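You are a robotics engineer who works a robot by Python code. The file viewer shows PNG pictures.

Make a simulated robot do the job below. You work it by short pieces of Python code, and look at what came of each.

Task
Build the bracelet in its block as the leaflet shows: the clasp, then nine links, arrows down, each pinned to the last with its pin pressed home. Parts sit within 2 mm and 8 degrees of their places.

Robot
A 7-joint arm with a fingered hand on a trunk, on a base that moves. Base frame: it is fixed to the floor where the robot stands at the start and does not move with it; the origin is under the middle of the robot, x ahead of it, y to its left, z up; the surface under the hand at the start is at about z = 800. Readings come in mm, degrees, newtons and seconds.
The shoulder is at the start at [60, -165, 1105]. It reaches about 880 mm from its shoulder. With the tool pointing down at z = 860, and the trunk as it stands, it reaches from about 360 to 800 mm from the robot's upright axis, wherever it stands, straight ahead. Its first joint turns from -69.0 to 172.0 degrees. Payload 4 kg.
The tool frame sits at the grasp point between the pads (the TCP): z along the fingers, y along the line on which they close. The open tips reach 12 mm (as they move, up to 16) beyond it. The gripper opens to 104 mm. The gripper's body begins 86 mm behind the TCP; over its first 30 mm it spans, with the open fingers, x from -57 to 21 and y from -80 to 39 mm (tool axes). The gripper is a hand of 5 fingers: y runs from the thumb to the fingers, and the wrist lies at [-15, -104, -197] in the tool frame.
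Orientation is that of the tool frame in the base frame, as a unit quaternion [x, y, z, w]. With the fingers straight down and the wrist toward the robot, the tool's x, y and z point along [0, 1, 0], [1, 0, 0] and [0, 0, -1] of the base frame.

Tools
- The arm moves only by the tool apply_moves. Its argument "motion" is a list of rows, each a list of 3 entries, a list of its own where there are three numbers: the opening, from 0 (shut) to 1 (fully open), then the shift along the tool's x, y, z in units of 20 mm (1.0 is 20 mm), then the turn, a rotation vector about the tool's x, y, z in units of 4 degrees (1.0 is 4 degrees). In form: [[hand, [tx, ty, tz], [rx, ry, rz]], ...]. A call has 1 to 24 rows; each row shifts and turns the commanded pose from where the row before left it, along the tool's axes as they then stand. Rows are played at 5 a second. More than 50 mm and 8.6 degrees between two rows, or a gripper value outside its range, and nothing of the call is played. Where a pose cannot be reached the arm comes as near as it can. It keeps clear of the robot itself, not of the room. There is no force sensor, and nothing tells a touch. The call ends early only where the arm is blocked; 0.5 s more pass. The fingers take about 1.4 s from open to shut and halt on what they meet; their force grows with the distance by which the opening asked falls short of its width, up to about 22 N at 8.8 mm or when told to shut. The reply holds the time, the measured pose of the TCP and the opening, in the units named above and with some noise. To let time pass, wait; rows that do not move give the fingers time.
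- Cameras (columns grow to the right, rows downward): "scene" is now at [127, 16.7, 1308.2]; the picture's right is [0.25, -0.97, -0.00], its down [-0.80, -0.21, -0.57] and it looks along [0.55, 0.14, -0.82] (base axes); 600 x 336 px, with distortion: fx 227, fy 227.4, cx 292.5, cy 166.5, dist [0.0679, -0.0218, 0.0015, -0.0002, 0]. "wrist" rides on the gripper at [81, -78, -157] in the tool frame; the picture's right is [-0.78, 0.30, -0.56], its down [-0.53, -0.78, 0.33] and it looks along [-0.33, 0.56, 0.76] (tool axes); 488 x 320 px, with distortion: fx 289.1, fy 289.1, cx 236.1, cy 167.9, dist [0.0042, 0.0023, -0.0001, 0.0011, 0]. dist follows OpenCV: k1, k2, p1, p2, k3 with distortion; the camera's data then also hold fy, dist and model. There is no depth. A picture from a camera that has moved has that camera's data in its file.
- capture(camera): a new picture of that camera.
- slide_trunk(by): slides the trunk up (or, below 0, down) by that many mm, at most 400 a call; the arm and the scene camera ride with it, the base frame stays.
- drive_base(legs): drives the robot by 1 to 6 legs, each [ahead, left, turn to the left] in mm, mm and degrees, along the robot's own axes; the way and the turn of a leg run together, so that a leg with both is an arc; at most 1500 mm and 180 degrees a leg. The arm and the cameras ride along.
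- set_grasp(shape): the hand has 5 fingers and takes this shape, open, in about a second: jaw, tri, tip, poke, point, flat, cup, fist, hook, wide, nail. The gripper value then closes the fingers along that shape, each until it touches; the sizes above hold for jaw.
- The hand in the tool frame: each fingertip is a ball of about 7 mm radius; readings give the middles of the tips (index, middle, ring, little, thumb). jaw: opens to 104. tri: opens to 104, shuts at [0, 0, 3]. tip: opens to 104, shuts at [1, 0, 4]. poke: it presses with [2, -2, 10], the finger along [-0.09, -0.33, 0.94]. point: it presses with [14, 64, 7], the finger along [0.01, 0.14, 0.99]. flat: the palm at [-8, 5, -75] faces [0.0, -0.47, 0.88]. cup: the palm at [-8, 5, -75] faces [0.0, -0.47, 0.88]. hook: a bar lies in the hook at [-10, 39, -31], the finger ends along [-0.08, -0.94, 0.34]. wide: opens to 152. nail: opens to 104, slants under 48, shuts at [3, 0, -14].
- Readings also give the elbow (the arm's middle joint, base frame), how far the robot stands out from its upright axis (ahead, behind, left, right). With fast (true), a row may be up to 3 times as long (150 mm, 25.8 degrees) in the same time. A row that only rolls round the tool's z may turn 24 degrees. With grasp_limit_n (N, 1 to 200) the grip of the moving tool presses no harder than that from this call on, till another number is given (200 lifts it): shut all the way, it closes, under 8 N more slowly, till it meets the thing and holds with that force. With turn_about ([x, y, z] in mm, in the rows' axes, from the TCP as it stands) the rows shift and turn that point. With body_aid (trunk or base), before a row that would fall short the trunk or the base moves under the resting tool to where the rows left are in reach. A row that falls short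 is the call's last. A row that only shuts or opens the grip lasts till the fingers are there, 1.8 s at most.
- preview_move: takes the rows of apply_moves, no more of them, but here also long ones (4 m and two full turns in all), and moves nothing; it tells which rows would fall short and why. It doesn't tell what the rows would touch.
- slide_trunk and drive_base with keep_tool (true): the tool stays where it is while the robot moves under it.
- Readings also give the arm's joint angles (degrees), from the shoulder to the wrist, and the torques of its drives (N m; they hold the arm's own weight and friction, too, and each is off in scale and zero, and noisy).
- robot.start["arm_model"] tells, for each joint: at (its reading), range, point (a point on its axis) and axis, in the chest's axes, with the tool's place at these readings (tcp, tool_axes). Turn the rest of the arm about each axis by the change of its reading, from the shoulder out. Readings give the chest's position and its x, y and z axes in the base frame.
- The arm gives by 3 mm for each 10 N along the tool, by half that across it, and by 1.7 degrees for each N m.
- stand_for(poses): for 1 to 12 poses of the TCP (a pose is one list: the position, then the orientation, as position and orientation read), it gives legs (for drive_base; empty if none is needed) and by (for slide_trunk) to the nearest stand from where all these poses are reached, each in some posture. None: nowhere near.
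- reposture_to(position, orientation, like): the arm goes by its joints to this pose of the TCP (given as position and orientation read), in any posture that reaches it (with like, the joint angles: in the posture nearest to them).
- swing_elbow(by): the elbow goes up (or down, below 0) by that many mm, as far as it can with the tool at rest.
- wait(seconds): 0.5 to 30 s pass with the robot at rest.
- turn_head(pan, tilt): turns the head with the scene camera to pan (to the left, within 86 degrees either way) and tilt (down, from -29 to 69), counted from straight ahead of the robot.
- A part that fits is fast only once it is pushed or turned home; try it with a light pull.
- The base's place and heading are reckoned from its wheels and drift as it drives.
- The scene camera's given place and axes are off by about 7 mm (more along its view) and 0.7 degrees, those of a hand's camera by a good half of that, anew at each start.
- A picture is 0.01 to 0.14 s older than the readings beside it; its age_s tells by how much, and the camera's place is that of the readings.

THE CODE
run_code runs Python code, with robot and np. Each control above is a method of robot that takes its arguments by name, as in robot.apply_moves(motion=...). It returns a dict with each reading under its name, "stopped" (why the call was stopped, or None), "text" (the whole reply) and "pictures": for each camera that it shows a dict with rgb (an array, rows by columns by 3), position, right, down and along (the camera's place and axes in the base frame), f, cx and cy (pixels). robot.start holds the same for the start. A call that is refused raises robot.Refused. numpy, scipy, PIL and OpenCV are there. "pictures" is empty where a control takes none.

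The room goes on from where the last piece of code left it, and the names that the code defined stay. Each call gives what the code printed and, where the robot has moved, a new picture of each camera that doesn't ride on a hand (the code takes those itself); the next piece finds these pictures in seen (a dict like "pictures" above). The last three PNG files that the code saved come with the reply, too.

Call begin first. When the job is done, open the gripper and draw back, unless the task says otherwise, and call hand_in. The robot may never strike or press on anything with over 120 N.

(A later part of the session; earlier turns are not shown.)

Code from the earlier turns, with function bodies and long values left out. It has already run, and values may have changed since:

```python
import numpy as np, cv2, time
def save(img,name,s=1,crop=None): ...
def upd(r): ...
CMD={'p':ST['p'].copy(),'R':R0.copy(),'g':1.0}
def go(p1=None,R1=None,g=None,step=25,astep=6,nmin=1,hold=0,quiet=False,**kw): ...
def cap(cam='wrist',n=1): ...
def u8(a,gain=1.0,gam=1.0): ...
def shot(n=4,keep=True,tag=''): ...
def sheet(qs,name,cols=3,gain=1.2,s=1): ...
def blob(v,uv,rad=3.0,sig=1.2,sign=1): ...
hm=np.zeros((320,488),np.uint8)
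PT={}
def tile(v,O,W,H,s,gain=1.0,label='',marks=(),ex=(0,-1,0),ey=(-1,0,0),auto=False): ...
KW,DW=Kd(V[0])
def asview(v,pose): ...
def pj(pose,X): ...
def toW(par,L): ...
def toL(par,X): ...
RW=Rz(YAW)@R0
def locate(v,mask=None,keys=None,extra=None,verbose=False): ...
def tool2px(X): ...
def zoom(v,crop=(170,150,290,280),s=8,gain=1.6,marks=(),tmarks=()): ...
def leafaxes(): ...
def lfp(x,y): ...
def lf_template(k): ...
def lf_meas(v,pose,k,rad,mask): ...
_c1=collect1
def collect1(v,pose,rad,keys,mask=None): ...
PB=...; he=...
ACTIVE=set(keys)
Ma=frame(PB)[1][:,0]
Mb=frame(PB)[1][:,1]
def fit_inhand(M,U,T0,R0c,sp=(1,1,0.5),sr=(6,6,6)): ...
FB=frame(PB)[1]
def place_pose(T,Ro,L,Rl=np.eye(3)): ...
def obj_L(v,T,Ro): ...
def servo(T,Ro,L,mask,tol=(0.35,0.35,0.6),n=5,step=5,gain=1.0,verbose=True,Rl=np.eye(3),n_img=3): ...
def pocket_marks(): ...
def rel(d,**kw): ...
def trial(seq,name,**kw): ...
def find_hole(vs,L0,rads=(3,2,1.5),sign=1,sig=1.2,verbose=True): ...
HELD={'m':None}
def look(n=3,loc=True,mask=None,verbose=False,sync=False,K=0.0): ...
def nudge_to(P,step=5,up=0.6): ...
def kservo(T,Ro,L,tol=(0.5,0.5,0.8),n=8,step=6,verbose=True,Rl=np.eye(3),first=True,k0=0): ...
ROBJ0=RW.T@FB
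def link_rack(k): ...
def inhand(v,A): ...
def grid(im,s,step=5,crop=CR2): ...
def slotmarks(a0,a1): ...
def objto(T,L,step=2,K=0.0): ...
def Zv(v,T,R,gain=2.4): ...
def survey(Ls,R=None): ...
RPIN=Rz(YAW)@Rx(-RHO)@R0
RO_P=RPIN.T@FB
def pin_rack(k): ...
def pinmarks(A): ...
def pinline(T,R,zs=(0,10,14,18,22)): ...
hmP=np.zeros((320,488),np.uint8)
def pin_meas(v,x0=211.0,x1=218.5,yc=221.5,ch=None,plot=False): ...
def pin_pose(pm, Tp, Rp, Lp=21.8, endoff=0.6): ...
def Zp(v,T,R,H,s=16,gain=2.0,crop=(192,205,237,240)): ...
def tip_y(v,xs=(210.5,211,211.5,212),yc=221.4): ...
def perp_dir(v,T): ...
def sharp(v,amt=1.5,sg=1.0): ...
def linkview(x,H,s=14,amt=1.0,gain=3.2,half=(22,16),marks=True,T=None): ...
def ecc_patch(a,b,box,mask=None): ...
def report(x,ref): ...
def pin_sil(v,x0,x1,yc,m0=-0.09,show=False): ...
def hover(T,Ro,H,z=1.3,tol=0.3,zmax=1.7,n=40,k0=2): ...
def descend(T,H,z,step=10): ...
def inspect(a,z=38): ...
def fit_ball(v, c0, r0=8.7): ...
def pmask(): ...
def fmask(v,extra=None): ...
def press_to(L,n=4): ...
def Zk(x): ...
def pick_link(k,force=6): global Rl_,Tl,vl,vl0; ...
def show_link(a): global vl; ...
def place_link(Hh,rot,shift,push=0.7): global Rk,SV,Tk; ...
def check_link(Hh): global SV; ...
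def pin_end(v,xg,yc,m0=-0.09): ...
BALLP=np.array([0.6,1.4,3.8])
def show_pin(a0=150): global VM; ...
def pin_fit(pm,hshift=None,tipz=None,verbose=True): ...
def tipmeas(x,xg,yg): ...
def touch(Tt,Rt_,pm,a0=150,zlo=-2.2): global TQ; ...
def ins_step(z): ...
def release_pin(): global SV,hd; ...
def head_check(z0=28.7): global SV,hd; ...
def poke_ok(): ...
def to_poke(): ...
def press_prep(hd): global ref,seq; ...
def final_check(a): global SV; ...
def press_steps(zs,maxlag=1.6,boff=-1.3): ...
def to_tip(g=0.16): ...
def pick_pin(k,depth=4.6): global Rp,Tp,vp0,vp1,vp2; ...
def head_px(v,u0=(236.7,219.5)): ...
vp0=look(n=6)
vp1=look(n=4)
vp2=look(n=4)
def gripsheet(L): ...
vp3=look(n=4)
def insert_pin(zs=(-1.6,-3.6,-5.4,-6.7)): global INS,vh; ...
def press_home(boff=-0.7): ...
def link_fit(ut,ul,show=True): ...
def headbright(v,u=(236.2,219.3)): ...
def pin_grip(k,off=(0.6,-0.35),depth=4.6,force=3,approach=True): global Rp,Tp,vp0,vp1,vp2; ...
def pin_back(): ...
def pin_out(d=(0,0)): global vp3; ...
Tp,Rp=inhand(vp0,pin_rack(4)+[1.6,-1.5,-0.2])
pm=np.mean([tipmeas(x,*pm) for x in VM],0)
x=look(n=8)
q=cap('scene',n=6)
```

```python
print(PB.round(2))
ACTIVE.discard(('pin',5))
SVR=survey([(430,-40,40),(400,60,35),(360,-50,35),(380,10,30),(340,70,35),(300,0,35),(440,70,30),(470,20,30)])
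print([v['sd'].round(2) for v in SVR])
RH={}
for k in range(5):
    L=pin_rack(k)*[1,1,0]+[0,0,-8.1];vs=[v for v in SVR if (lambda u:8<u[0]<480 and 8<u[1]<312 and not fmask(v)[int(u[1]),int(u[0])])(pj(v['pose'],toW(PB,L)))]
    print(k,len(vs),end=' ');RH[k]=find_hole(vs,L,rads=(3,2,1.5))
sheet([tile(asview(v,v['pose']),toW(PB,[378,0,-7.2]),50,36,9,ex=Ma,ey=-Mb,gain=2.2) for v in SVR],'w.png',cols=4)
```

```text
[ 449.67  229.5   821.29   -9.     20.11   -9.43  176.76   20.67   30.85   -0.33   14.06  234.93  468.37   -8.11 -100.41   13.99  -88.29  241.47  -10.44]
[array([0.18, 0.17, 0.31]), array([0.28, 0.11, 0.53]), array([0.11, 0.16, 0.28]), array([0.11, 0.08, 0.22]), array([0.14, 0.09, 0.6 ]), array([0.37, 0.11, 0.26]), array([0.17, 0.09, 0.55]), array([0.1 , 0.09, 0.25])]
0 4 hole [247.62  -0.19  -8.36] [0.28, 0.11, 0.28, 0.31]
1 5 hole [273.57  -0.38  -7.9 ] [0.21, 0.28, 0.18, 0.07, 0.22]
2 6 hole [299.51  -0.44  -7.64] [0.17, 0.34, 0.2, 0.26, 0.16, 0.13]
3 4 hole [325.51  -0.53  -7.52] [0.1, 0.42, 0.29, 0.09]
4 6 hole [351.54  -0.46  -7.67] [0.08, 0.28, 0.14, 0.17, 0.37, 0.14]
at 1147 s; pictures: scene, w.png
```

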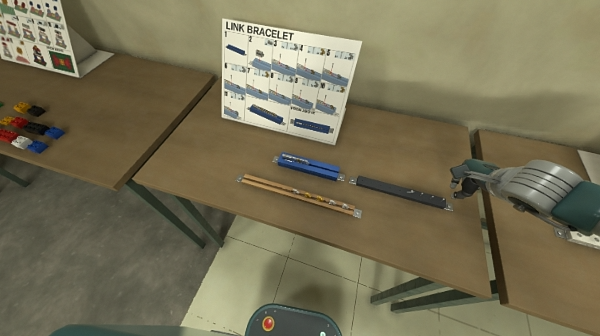

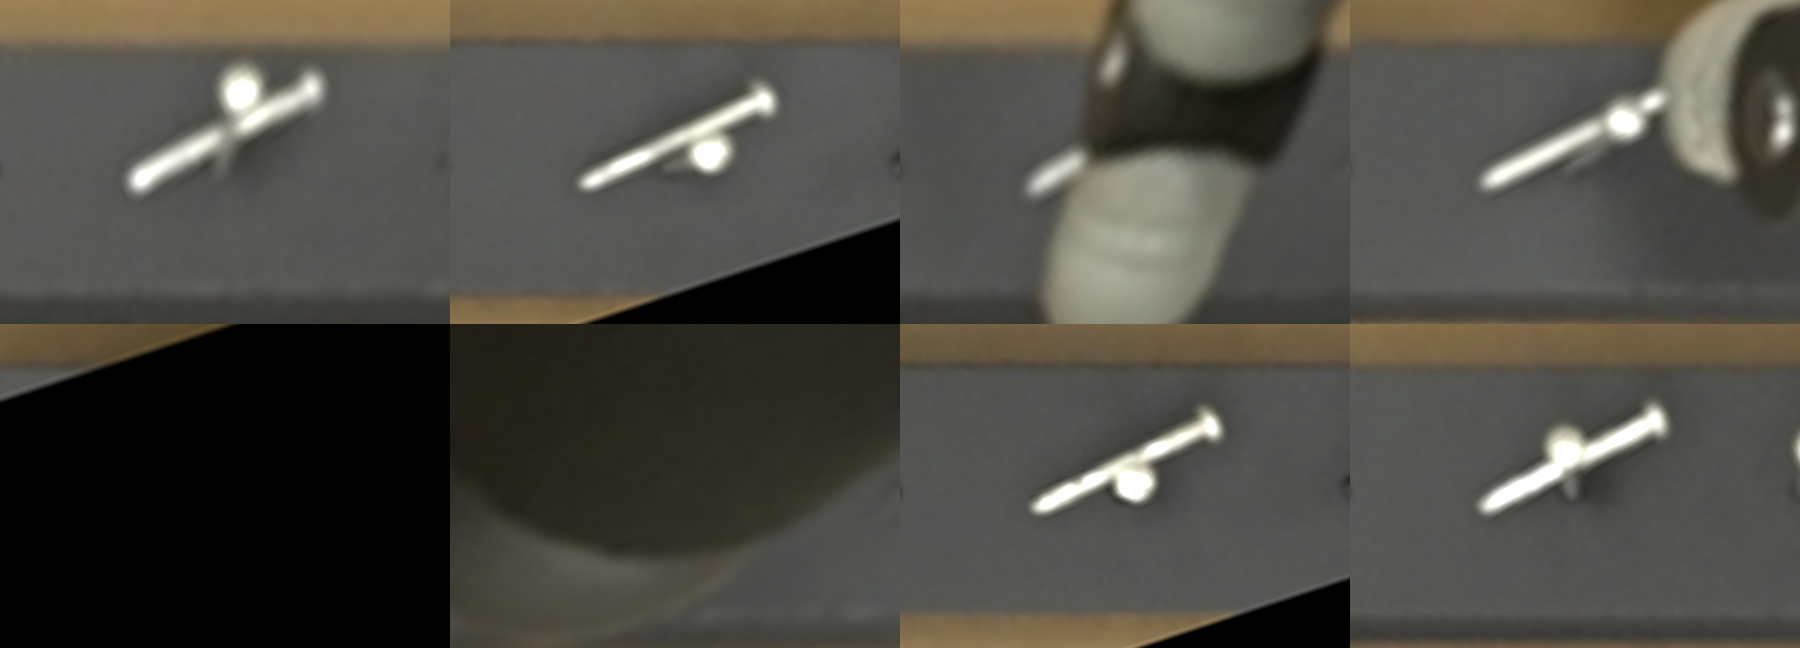

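```python
for k in range(9): PT[('rh',k)]=toW(PB,[247.62+25.97*k,-0.42,-8.0])
def collect1(v,pose,rad,keys,mask=None):
    mask=hm if mask is None else mask
    O=_c1(v,pose,rad,[k for k in keys if k[0] not in('lf','rh')],mask)
    for k in keys:
        if k[0]=='lf':
            b=lf_meas(v,pose,k,rad,mask)
            if b: O.append((k,*b))
        elif k[0]=='rh':
            d=PT[k]-pose[1]
            if d@pose[0][:,2]<20 or -d[2]/np.linalg.norm(d)<0.45: continue
            uv=pj(pose,PT[k])
            if not(6<uv[0]<481 and 6<uv[1]<313) or mask[int(uv[1]),int(uv[0])]: continue
            b=blob(v,uv,rad)
            if b and b[2]>0.08: O.append((k,b[0],b[1],b[2]))
    return O
import copy
A=pin_rack(4)
for x in (vp0,vp1,vp2,vp3):
    y=copy.copy(x);old=(obj_L(x,BALLP,RO_P)[0]-A).round(2)
    locate(y,mask=fmask(y,hmP),keys=list(ACTIVE)+[('rh',k) for k in range(4)])
    O=collect1(y,y['pose'],2,[('rh',k) for k in range(4)],fmask(y,hmP))
    print(old,'->',(obj_L(y,BALLP,RO_P)[0]-A).round(2),y['sd'].round(2),y['dv'].round(2),[(o[0][1],(pj(y['pose'],PT[o[0]])-o[1:3]).round(2).tolist()) for o in O],'tcp',(toL(PB,x['tcp'])-y['L']).round(2))
y=copy.copy(vp0);locate(y,mask=fmask(y),keys=list(ACTIVE)+[('rh',k) for k in range(4)])
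save(u8(y['rgb'],2.2),'w.png',s=3)
```

```text
[ 1.87 -1.35 -4.52] -> [ 1.87 -1.35 -4.52] [0.61 0.14 0.22] [-0.03  0.    0.08  0.2  -0.03 -1.17] [] tcp [-1.18  0.61 -0.67]
[ 1.72 -0.82 -4.36] -> [ 1.72 -0.82 -4.36] [0.61 0.14 0.23] [-0.03 -0.    0.09  0.28 -0.04 -1.31] [(3, [-1.07, -1.35])] tcp [-1.09  0.48 -0.64]
[ 1.11 -0.8  -2.22] -> [ 0.57 -0.74 -2.33] [0.12 0.11 0.19] [-0.01 -0.02  0.05  0.18  0.48 -0.4 ] [(0, [-0.06, 0.04]), (1, [-0.07, 0.24]), (2, [-0.02, 0.09]), (3, [-0.18, -0.07])] tcp [-0.37 -0.78 -0.16]
[0.07 0.52 6.56] -> [-0.49  0.57  6.45] [0.13 0.11 0.2 ] [-0.02 -0.01  0.1   0.37  0.48 -1.29] [(0, [-0.08, 0.32]), (1, [-0.18, 0.08]), (2, [-0.05, 0.16]), (3, [-0.06, -0.06])] tcp [-0.3   0.99  0.65]
at 1147 s; pictures: w.png
```

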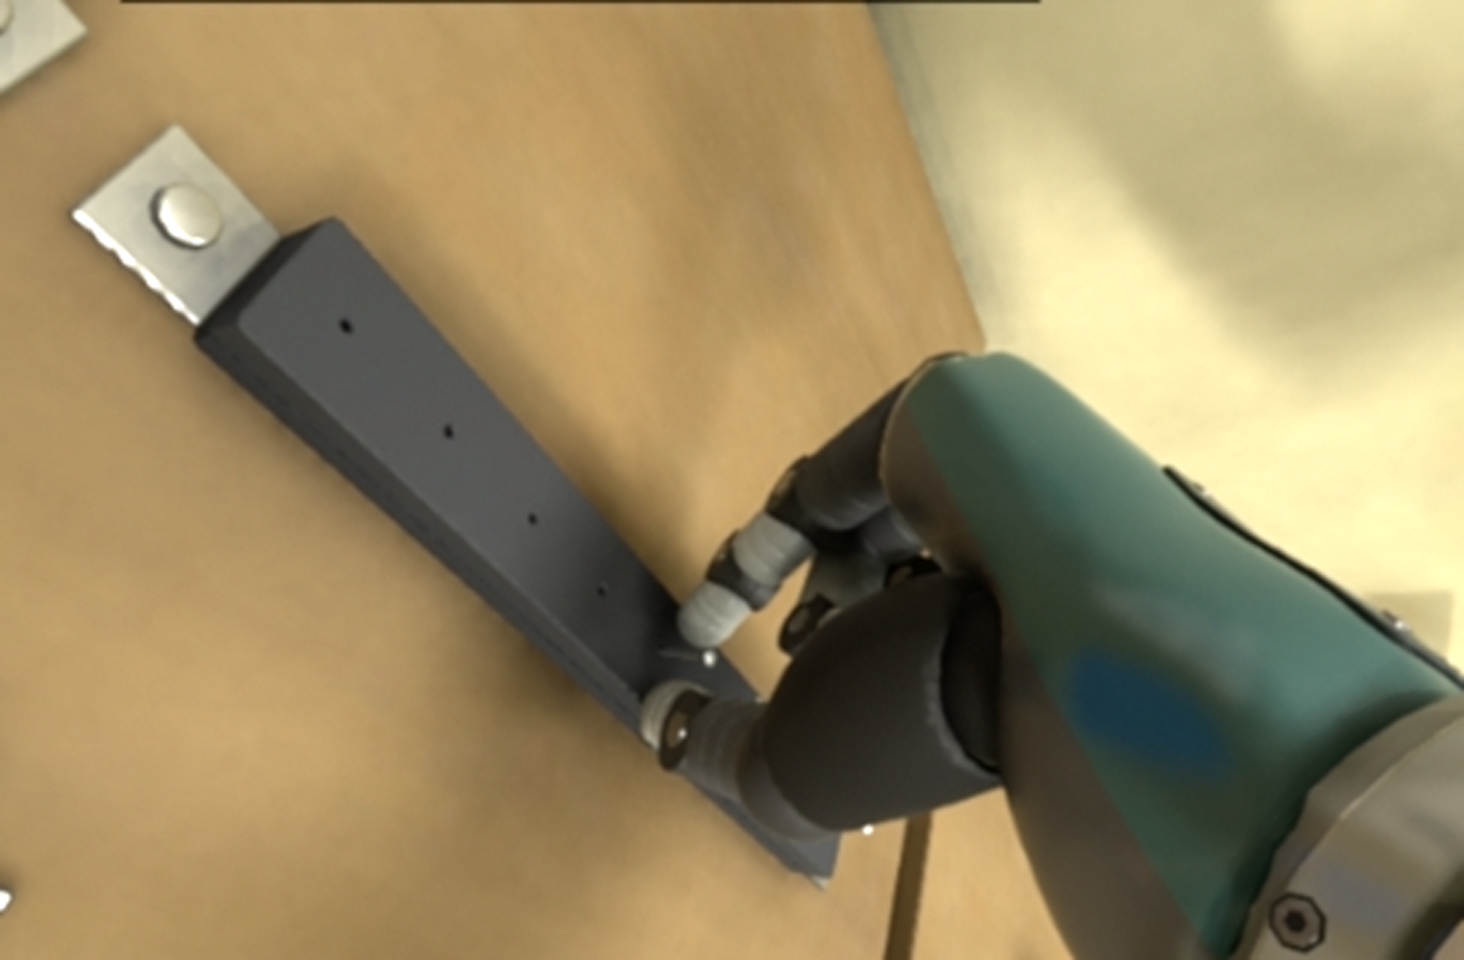

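```python
def collect1(v,pose,rad,keys,mask=None):
    mask=hm if mask is None else mask
    O=_c1(v,pose,rad,[k for k in keys if k[0] not in('lf','rh')],mask)
    for k in keys:
        if k[0]=='lf':
            b=lf_meas(v,pose,k,rad,mask)
            if b: O.append((k,*b))
        elif k[0]=='rh':
            d=PT[k]-pose[1]
            if d@pose[0][:,2]<20 or -d[2]/np.linalg.norm(d)<0.45: continue
            uv=pj(pose,PT[k])
            if not(8<uv[0]<479 and 8<uv[1]<311) or mask[int(uv[1]),int(uv[0])]: continue
            b=blob(v,uv,6.5 if rad>2 else 4)
            if b and b[2]>0.1: O.append((k,b[0],b[1],b[2]))
    return O
for k in range(5): ACTIVE.add(('rh',k))
for x in (vp0,vp1,vp2,vp3):
    y=copy.copy(x);old=(obj_L(x,BALLP,RO_P)[0]-A).round(2)
    locate(y,mask=fmask(y,hmP))
    O=collect1(y,y['pose'],2,[('rh',k) for k in range(4)],fmask(y,hmP))
    print(old,'->',(obj_L(y,BALLP,RO_P)[0]-A).round(2),y['sd'].round(2),y['dv'].round(2),[(o[0][1],(pj(y['pose'],PT[o[0]])-o[1:3]).round(2).tolist(),round(float(o[3]),2)) for o in O],'tcp',(toL(PB,x['tcp'])-y['L']).round(2))
```

```text
[ 1.87 -1.35 -4.52] -> [ 0.54 -1.23 -4.69] [0.12 0.12 0.19] [-0.02 -0.01  0.1   0.44  1.23 -1.33] [(0, [-0.13, 0.12], 0.37), (1, [-0.17, 0.08], 0.31), (2, [-0.16, -0.02], 0.27), (3, [0.12, -0.39], 0.18)] tcp [ 0.16  0.49 -0.5 ]
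[ 1.72 -0.82 -4.36] -> [ 0.5  -0.74 -4.48] [0.13 0.11 0.19] [-0.02 -0.01  0.1   0.5   1.1  -1.39] [(0, [-0.18, 0.14], 0.35), (1, [-0.11, 0.04], 0.32), (2, [-0.12, 0.09], 0.26), (3, [0.03, -0.23], 0.17)] tcp [ 0.13  0.41 -0.51]
[ 1.11 -0.8  -2.22] -> [ 0.57 -0.74 -2.33] [0.12 0.11 0.19] [-0.01 -0.02  0.05  0.18  0.48 -0.4 ] [(0, [-0.06, 0.04], 0.36), (1, [-0.07, 0.24], 0.31), (2, [-0.02, 0.09], 0.26), (3, [-0.18, -0.07], 0.2)] tcp [-0.37 -0.78 -0.16]
[0.07 0.52 6.56] -> [-0.49  0.57  6.45] [0.13 0.11 0.2 ] [-0.02 -0.01  0.1   0.37  0.48 -1.29] [(0, [-0.08, 0.32], 0.35), (1, [-0.18, 0.08], 0.33), (2, [-0.05, 0.16], 0.25), (3, [-0.06, -0.06], 0.2)] tcp [-0.3   0.99  0.65]
at 1147 s; pictures: none, as the robot has not moved
```

```python
def pix2L(v,u,z):
    x=cv2.undistortPoints(np.array([[[u[0],u[1]]]],float),KW,DW)[0,0];r=FB.T@(v['pose'][0]@np.array([x[0],x[1],1]));c=toL(PB,v['pose'][1]);return c+r*(z-c[2])/r[2]
def head_L(v,A):
    b=blob(v,pj(v['pose'],toW(PB,A)),4.5,sig=1.8,sign=-1);return None if not b else pix2L(v,b[:2],6.25)-A
def rackA(k): return np.array([247.62+25.97*k,-0.6,6.25])
def pin_approach(k):
    A=rackA(k);ACTIVE.discard(('pin',k));HELD['m']=None
    if toL(PB,CMD['p'])[2]<45: rel([0,0,45-toL(PB,CMD['p'])[2]],step=10)
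    go(toW(PB,A+[0,0,42]),RPIN,g=0.10,quiet=True)
    v=kservo(BALLP,RO_P,A+[1,0,12],tol=(0.8,0.8,1.5),n=3,step=10);return A
TEST=[]
def pin_test(A,da,db=0,depth=4.8,force=3):
    v=kservo(BALLP,RO_P,A+[da,db,-depth],tol=(0.45,0.45,0.6),k0=1,n=25,first=False,verbose=False)
    v0=look(n=6);h0=head_L(v0,A);p=obj_L(v0,BALLP,RO_P)[0]-A
    go(g=0.0,hold=2,grasp_limit_n=force,quiet=True);HELD['m']=hmP;v1=look(n=6);p1=obj_L(v1,BALLP,RO_P)[0]-A
    go(g=0.10,hold=2,quiet=True);HELD['m']=None;v2=look(n=6);h2=head_L(v2,A)
    print('hand',p.round(2),'sd',v0['sd'].round(2),'closed',(p1-p).round(2),'head before',h0[:2].round(2),'after',h2[:2].round(2),'tips',v1['tips'][[0,4]].ravel(),v1['w'])
    TEST.append((v0,v1,v2))
A=pin_approach(6)
for da in (1.5,2.5): pin_test(A,da)
sheet([zoom(sharp(x,1),crop=(208,200,258,240),s=10,gain=3.0) for t in TEST for x in t],'w.png',cols=3)
```

```text
servo [[-0.66, -1.21, 0.19], [0.21, -0.18, 0.59]] rot [0.3 0.2 0. ] sd [0.08 0.1  0.18]
hand [ 1.57  0.33 -4.74] sd [0.09 0.1  0.16] closed [0.41 0.21 0.  ] head before [-0.26 -0.05] after [-1.11 -1.03] tips [ 1.4  7.2  4.7  0.3 -6.1  2.3] 0.0
hand [ 2.69  0.09 -4.37] sd [0.08 0.1  0.17] closed [0.91 0.54 0.06] head before [-0.93 -1.03] after [-1.23 -1.14] tips [ 1.1  4.8  4.3 -0.1 -6.4  3.3] 0.2
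at 1172 s; pictures: scene, w.png
```

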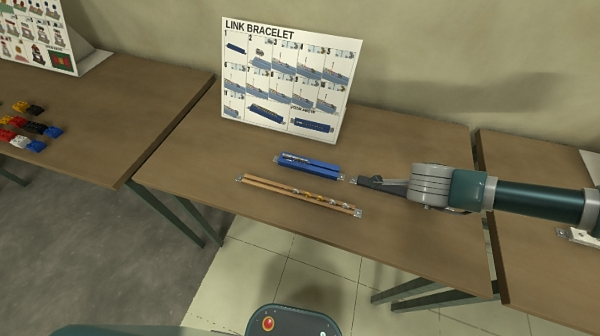

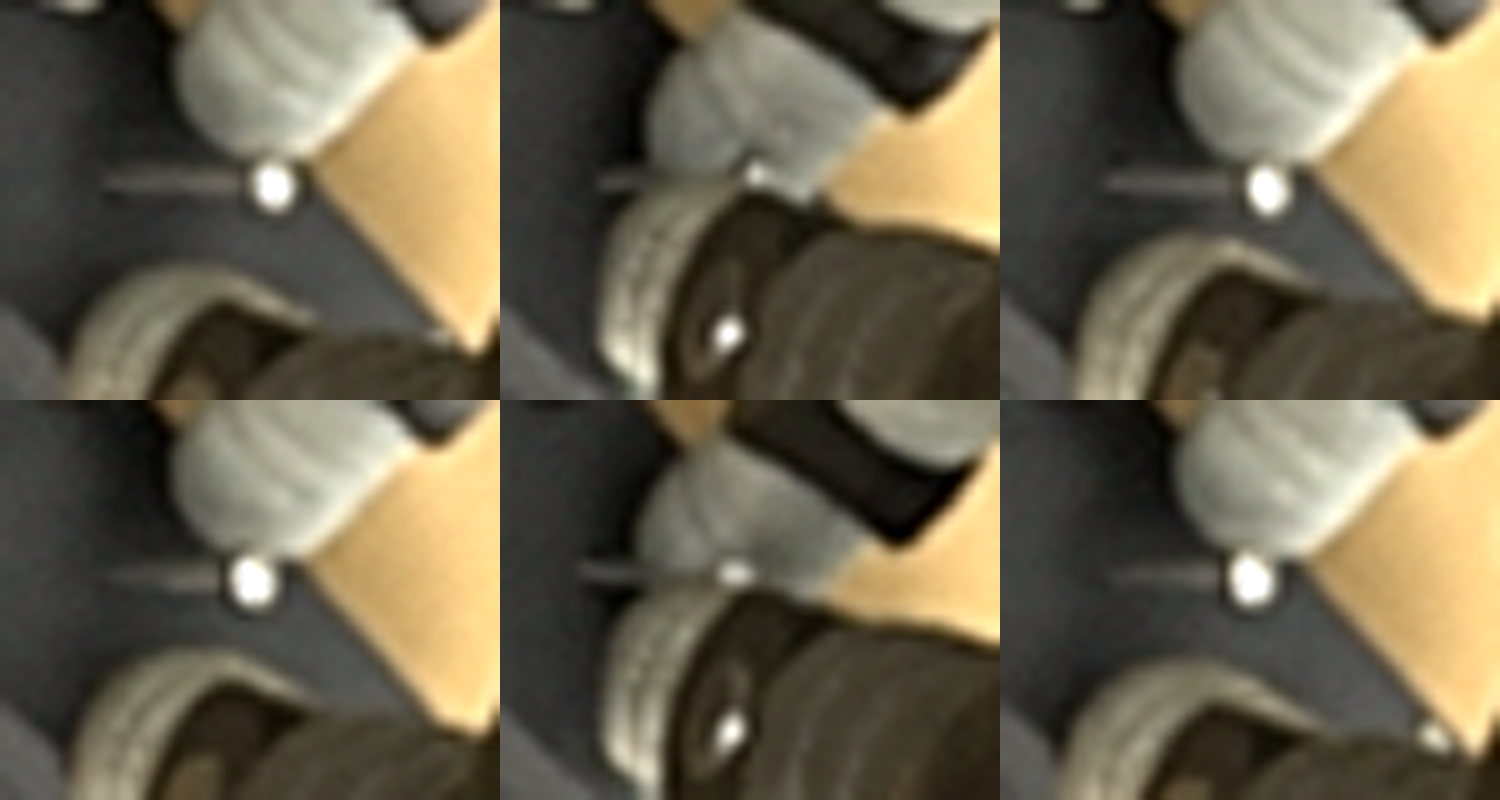

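```python
def pin_aim(A,da=0.65,db=0.9,depth=4.8,tol=(0.3,0.45,0.6)):
    v=look(n=4);h0=head_L(v,A);tg=A+[h0[0]*0.67+da,h0[1]*0.67+db,-depth]
    v=kservo(BALLP,RO_P,tg,tol=tol,k0=1,n=30,first=False,verbose=False)
    v0=look(n=6);h0=head_L(v0,A);p=obj_L(v0,BALLP,RO_P)[0]-A
    print('hand',p.round(2),'head',h0[:2].round(2),'pin-hand',(h0[:2]*0.67-p[:2]).round(2));return v0,h0,p
v0,h0,p=pin_aim(A)
L=[v0]
for g in (0.05,0.002):
    go(g=g,hold=3,grasp_limit_n=3,quiet=True);HELD['m']=hmP;x=look(n=6);L.append(x)
    print(g,(obj_L(x,BALLP,RO_P)[0]-A-p).round(2),x['tips'][[0,4]].ravel(),x['w'])
rel([0,0,3],step=1.5);x=look(n=6);L.append(x);print('lift',(obj_L(x,BALLP,RO_P)[0]-A-p).round(2),x['tips'][[0,4]].ravel(),x['w'])
sheet([zoom(sharp(x,1),crop=(208,200,258,240),s=14,gain=3.0) for x in L],'w.png',cols=2)
```

```text
hand [-0.38 -0.24 -5.3 ] head [-1.2  -1.04] pin-hand [-0.43 -0.46]
0.05 [-0.22 -0.36  0.16] [ 1.1 10.1  4.7  0.2 -9.8  3. ] 5.6
0.002 [-0.48  0.94  0.23] [ 0.8  6.8  4.2 -0.2 -6.1  1.9] 1.2
lift [-0.5   0.33  2.  ] [ 0.8  6.8  4.2 -0.2 -6.1  1.9] 1.3
at 1184 s; pictures: scene, w.png
```

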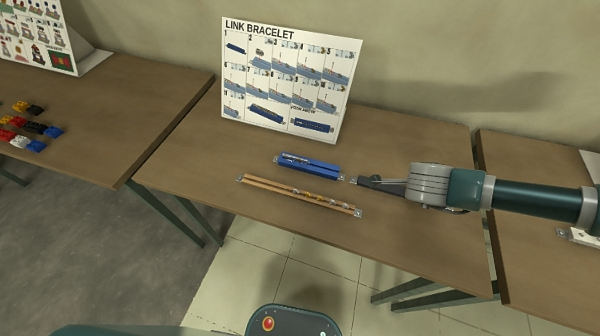

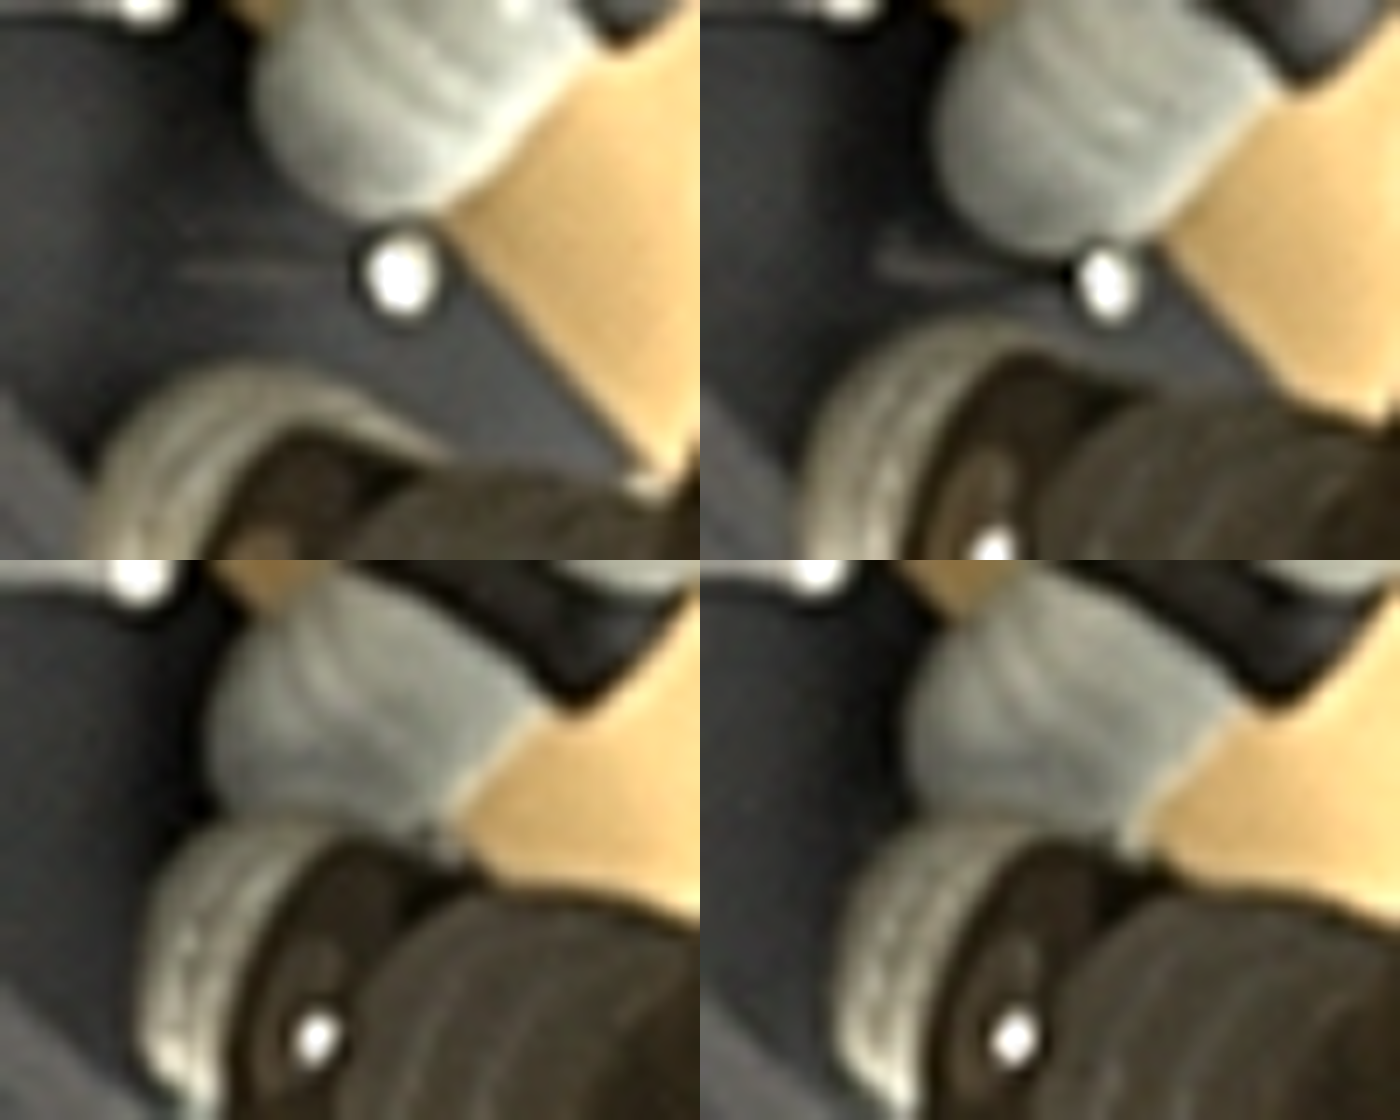

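```python
rel([0,0,-2.5],step=1.5);go(g=0.10,hold=2,quiet=True);HELD['m']=None
x=look(n=4);print(head_L(x,A))
rel([0,0,20],step=6);rel([0,0,40],step=12)
go(toW(PB,[260,80,70]),RW,g=1.0,hold=3,quiet=True)
SH={}
for shp in ('nail','tri'):
    upd(robot.set_grasp(shape=shp));CMD['g']=1.0
    for g in (0.46,0.25,0.12,0.05,0.0):
        r=go(g=g,hold=3,grasp_limit_n=3,quiet=True);x=shot(n=6,keep=False);SH[shp,g]=x;print(shp,g,r['grip_width'],r['fingertips'])
    go(g=1.0,hold=3,quiet=True)
sheet([zoom(sharp(SH['nail',g],1),crop=(195,165,295,275),s=6,gain=2.0) for g in (0.46,0.25,0.12,0.05,0.0)],'w.png',cols=3)
sheet([zoom(sharp(SH['tri',g],1),crop=(195,165,295,275),s=6,gain=2.0) for g in (0.12,0.05,0.0)],'w2.png',cols=3)
```

```text
[-0.10581377 -0.95827348  0.        ]
nail 0.46 48.1 [[1.0, 31.5, -14.0], [-9.3, -3.9, -46.8], [-24.5, -6.9, -54.7], [-36.0, -7.7, -61.4], [1.6, -31.8, -14.4]]
nail 0.25 26.3 [[2.1, 20.0, -14.5], [-9.3, -3.9, -46.8], [-24.5, -6.9, -54.7], [-37.4, -8.2, -61.5], [2.3, -20.5, -14.7]]
nail 0.12 13.4 [[3.4, 14.4, -13.9], [-9.3, -3.9, -46.8], [-24.5, -6.9, -54.7], [-36.1, -7.9, -62.8], [2.2, -15.0, -14.8]]
nail 0.05 6.9 [[4.1, 10.3, -13.4], [-8.0, -3.8, -46.7], [-24.5, -6.9, -54.7], [-36.9, -8.3, -61.9], [3.3, -10.9, -15.6]]
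nail 0.0 0.0 [[4.4, 3.9, -13.8], [-8.2, -4.6, -52.9], [-25.3, -6.2, -60.4], [-36.5, -7.2, -65.4], [1.9, -7.7, -14.7]]
tri 0.46 47.3 [[9.7, 30.6, 3.7], [-9.3, 30.9, 4.4], [-25.1, -7.0, -55.3], [-35.6, -7.9, -62.1], [0.5, -31.9, 2.8]]
tri 0.25 26.1 [[9.7, 20.2, 4.2], [-9.2, 20.4, 4.5], [-25.1, -7.0, -55.3], [-35.6, -7.9, -62.1], [0.6, -21.1, 3.6]]
tri 0.12 12.1 [[8.0, 13.5, 4.3], [-9.0, 13.8, 4.9], [-25.1, -7.0, -55.3], [-37.8, -8.4, -61.8], [0.1, -13.9, 2.9]]
tri 0.05 6.9 [[7.9, 10.1, 4.2], [-7.9, 10.6, 3.3], [-25.1, -7.0, -55.3], [-36.5, -7.9, -62.5], [-0.4, -10.7, 3.0]]
tri 0.0 0.0 [[8.6, 4.6, 3.8], [-8.6, 4.5, 3.6], [-24.1, -5.9, -60.5], [-36.1, -6.7, -66.5], [-0.4, -5.1, 2.6]]
at 1223 s; pictures: scene, w.png, w2.png
```

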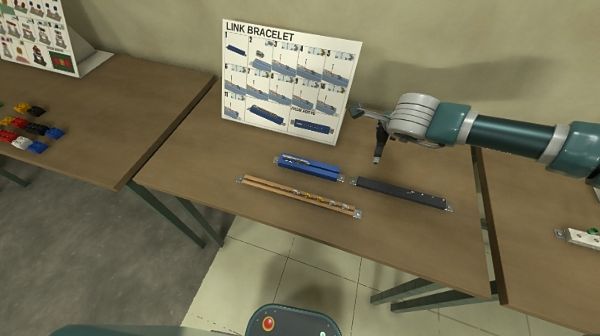

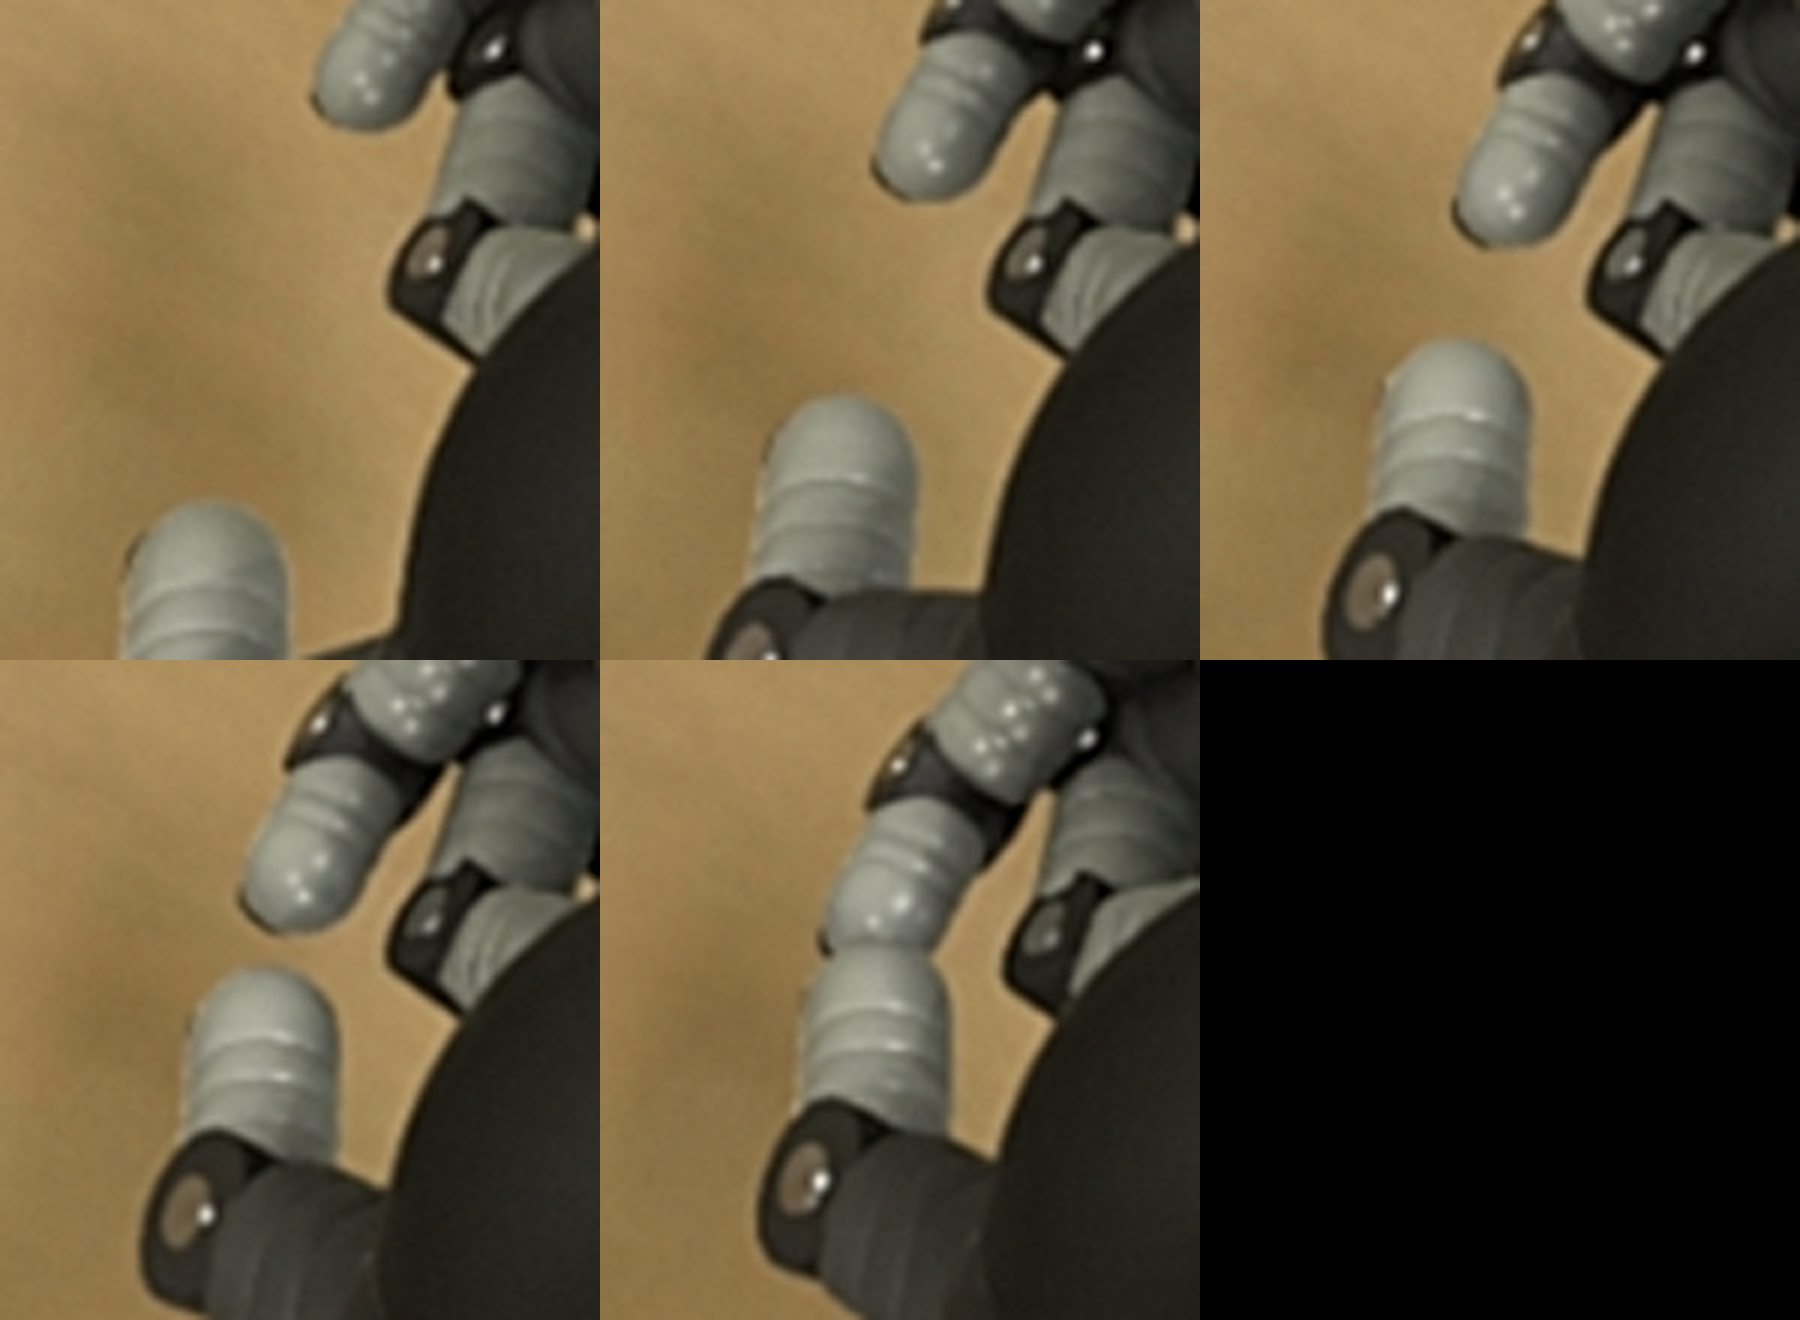

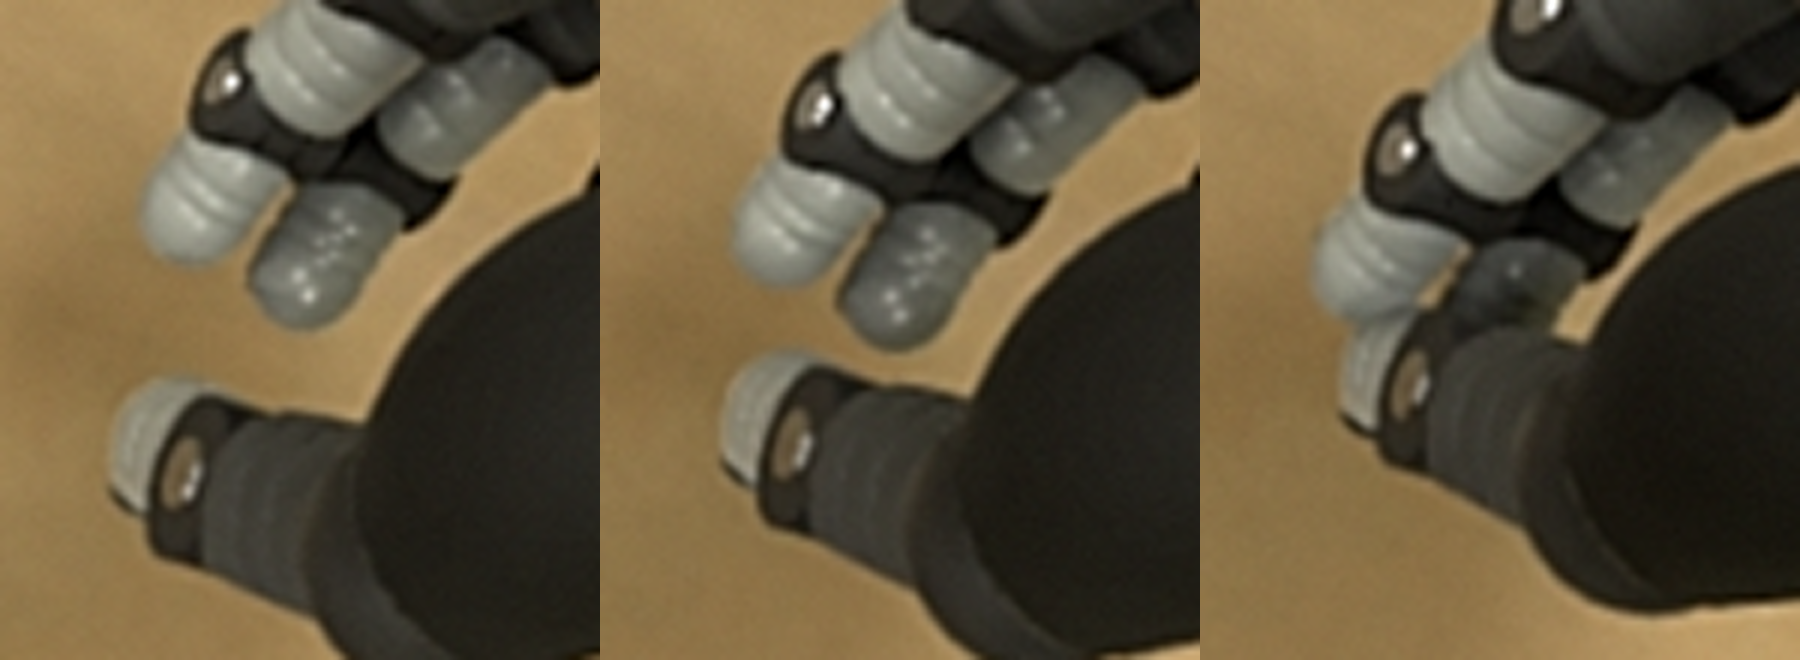

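```python
upd(robot.set_grasp(shape='nail'));CMD['g']=1.0
r=go(g=0.11,hold=4,quiet=True);print(r['fingertips'])
BALLN=np.array([3.8,0.1,-14.3]);RO_N=ROBJ0.copy();print(RO_N.round(3))
A=rackA(6)
P_,R_=place_pose(BALLN,RO_N,A+[0,0,40]);go(P_,R_,quiet=True)
v=kservo(BALLN,RO_N,A+[0,0,16],tol=(0.8,0.8,1.5),n=3,step=10)
CN=(215,190,275,240)
def Zn(x,s=10,gain=3.0,tm=()): return zoom(sharp(x,1),crop=CN,s=s,gain=gain,tmarks=tm)
def nail_try(A,d,lift=3,force=3,db=0.0,da=0.0):
    global N0,N1,N2
    v=look(n=4);h0=head_L(v,A)
    if h0 is None: h0=np.zeros(3)
    v=kservo(BALLN,RO_N,A+[h0[0]*0.8+da,h0[1]*0.8+db,d],tol=(0.45,0.45,0.4),k0=1,n=30,first=False,verbose=False)
    N0=look(n=6);p=obj_L(N0,BALLN,RO_N)[0]-A;print('hand',p.round(2),'head',h0[:2].round(2),N0['sd'].round(2))
    go(g=0.0,hold=2,grasp_limit_n=force,quiet=True);N1=look(n=6);print(' closed',(N1['L']-N0['L']).round(2),N1['tips'][[0,4]].ravel(),N1['w'])
    rel([0,0,lift],step=1.5);N2=look(n=6);print(' lifted',(N2['L']-N0['L']).round(2),N2['tips'][[0,4]].ravel(),N2['w'])
    sheet([Zn(x,tm=[BALLN]) for x in (N0,N1,N2)],'w.png',cols=3)
nail_try(A,3.5)
```

```text
[[2.6, 13.2, -14.4], [-9.3, -3.8, -47.3], [-24.4, -7.1, -55.0], [-35.6, -8.5, -62.4], [2.3, -13.7, -15.0]]
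[[-1. -0.  0.]
 [-0.  1.  0.]
 [ 0.  0. -1.]]
 servo [[-1.36, 0.54, -0.16], [0.28, 0.76, -0.0]] rot [ 0.3 -0.1 -0.2] sd [0.07 0.1  0.24]
hand [-0.16 -0.64  3.13] head [-0.23 -1.01] [0.06 0.1  0.22]
 closed [-0.85  0.47  1.26] [  3.3   6.7 -13.3   2.1  -8.9 -15.7] 0.2
 lifted [-0.26  0.29  2.94] [  4.4   4.5 -13.4   1.8  -7.7 -16.5] 0.2
at 1248 s; pictures: scene, w.png
```

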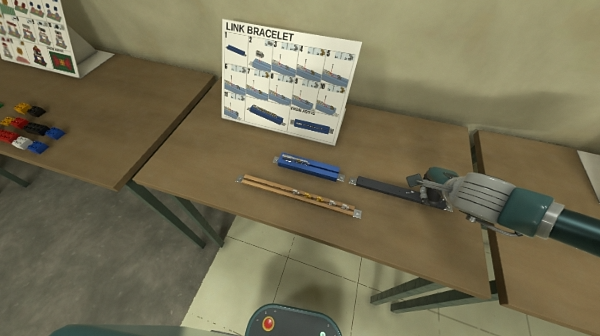

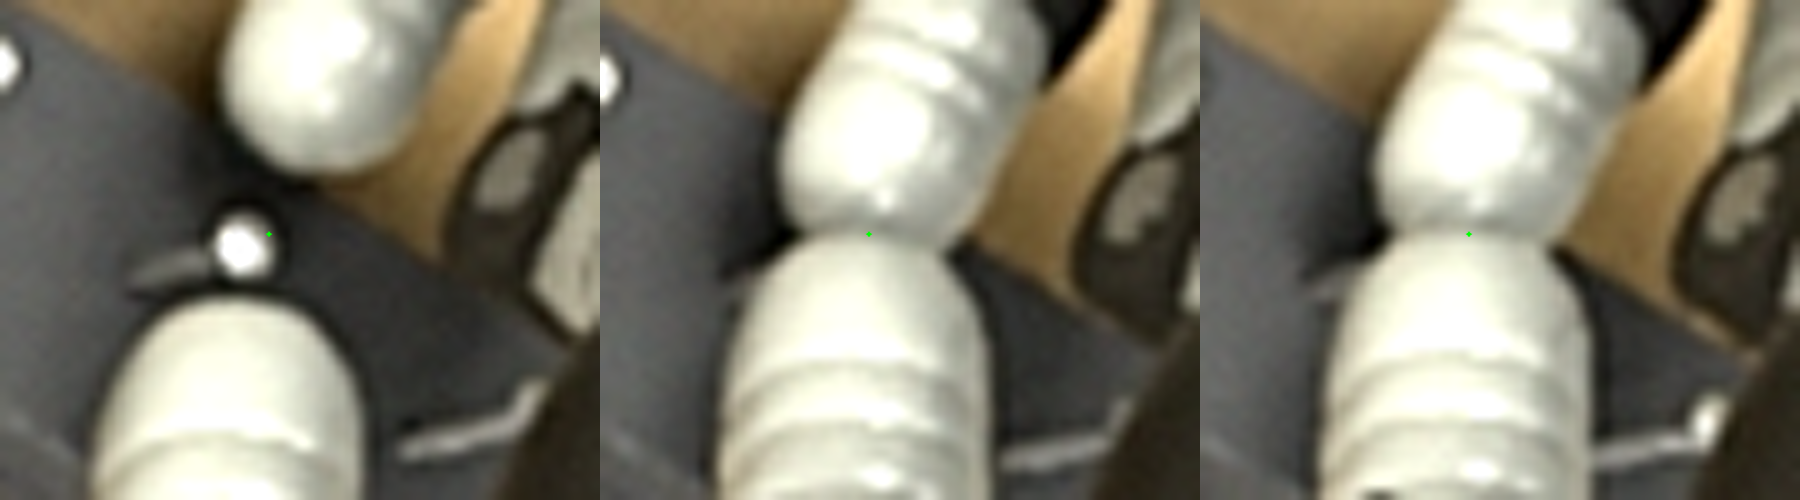

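```python
rel([0,0,2.3],step=1.2);N3=look(n=8);print(' lifted',(N3['L']-N0['L']).round(2),N3['tips'][[0,4]].ravel(),N3['w'])
sheet([zoom(sharp(x,1),crop=CN,s=14,gain=2.6,tmarks=[BALLN],marks=[toW(PB,A),toW(PB,A*[1,1,0]+[0,0,-8])]) for x in (N2,N3)],'w.png',cols=2)
```

```text
lifted [-0.23  0.84  5.87] [  3.9   5.6 -13.2   2.2  -8.5 -15. ] 0.2
at 1249 s; pictures: scene, w.png
```

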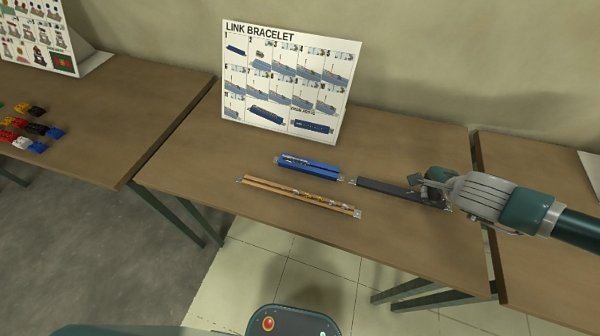

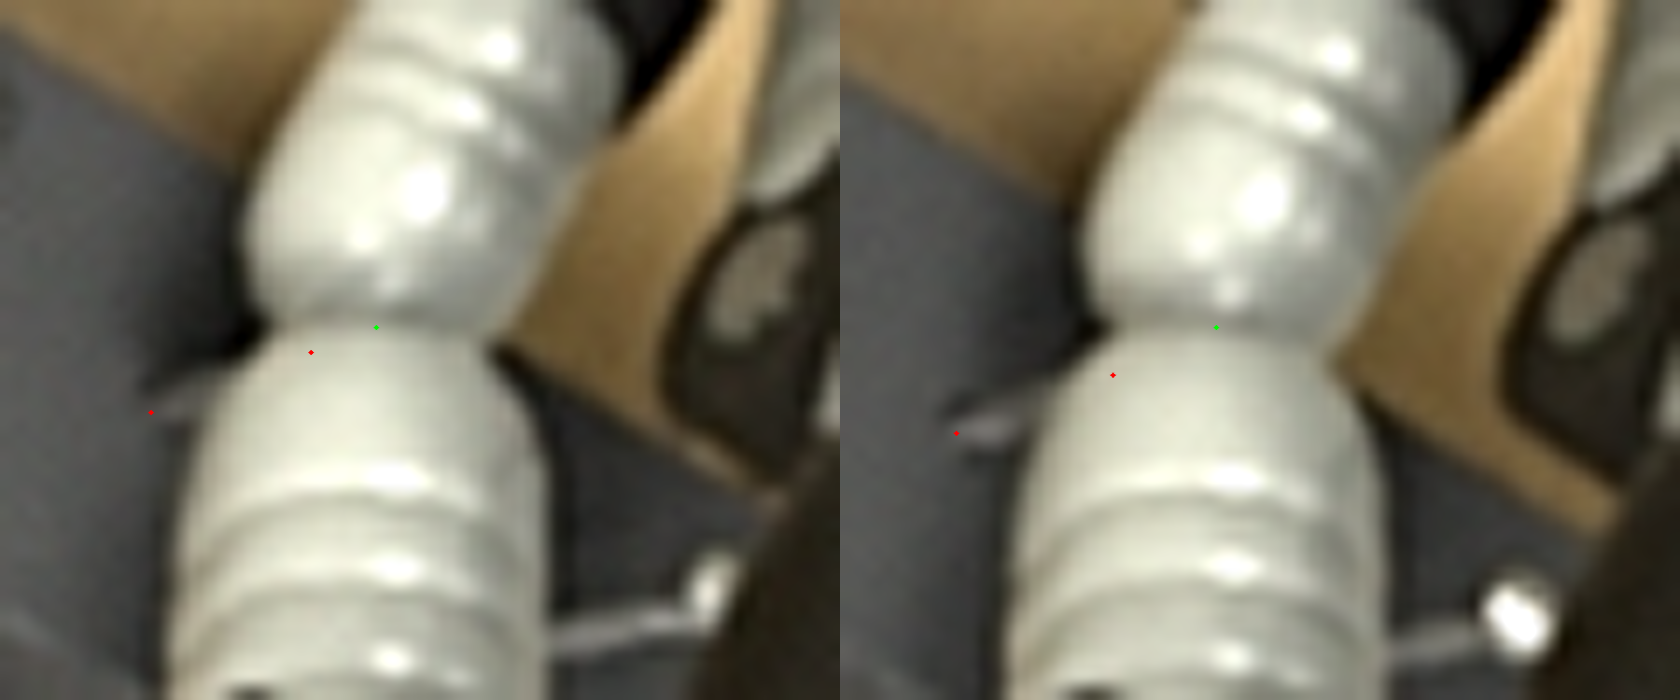

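```python
E0=SH['nail',0.0]
sheet([zoom(sharp(x,1),crop=(218,185,268,250),s=9,gain=g_,tmarks=[BALLN]) for x,g_ in ((E0,1.6),(N1,2.2),(N2,2.2),(N3,2.2))],'w2.png',cols=4)
rel([0,0,1.6],step=1.2);N4=look(n=8);print(' lifted',(N4['L']-N0['L']).round(2),N4['tips'][[0,4]].ravel(),N4['w'])
sheet([zoom(sharp(x,1),crop=(212,200,252,230),s=20,gain=3.5,tmarks=[BALLN],marks=[toW(PB,A),toW(PB,A*[1,1,0]+[0,0,-8])]) for x in (N3,N4)],'w.png',cols=2)
```

```text
lifted [0.24 0.32 6.87] [  3.9   5.6 -13.2   2.2  -8.5 -15. ] 0.2
at 1251 s; pictures: scene, w2.png, w.png
```

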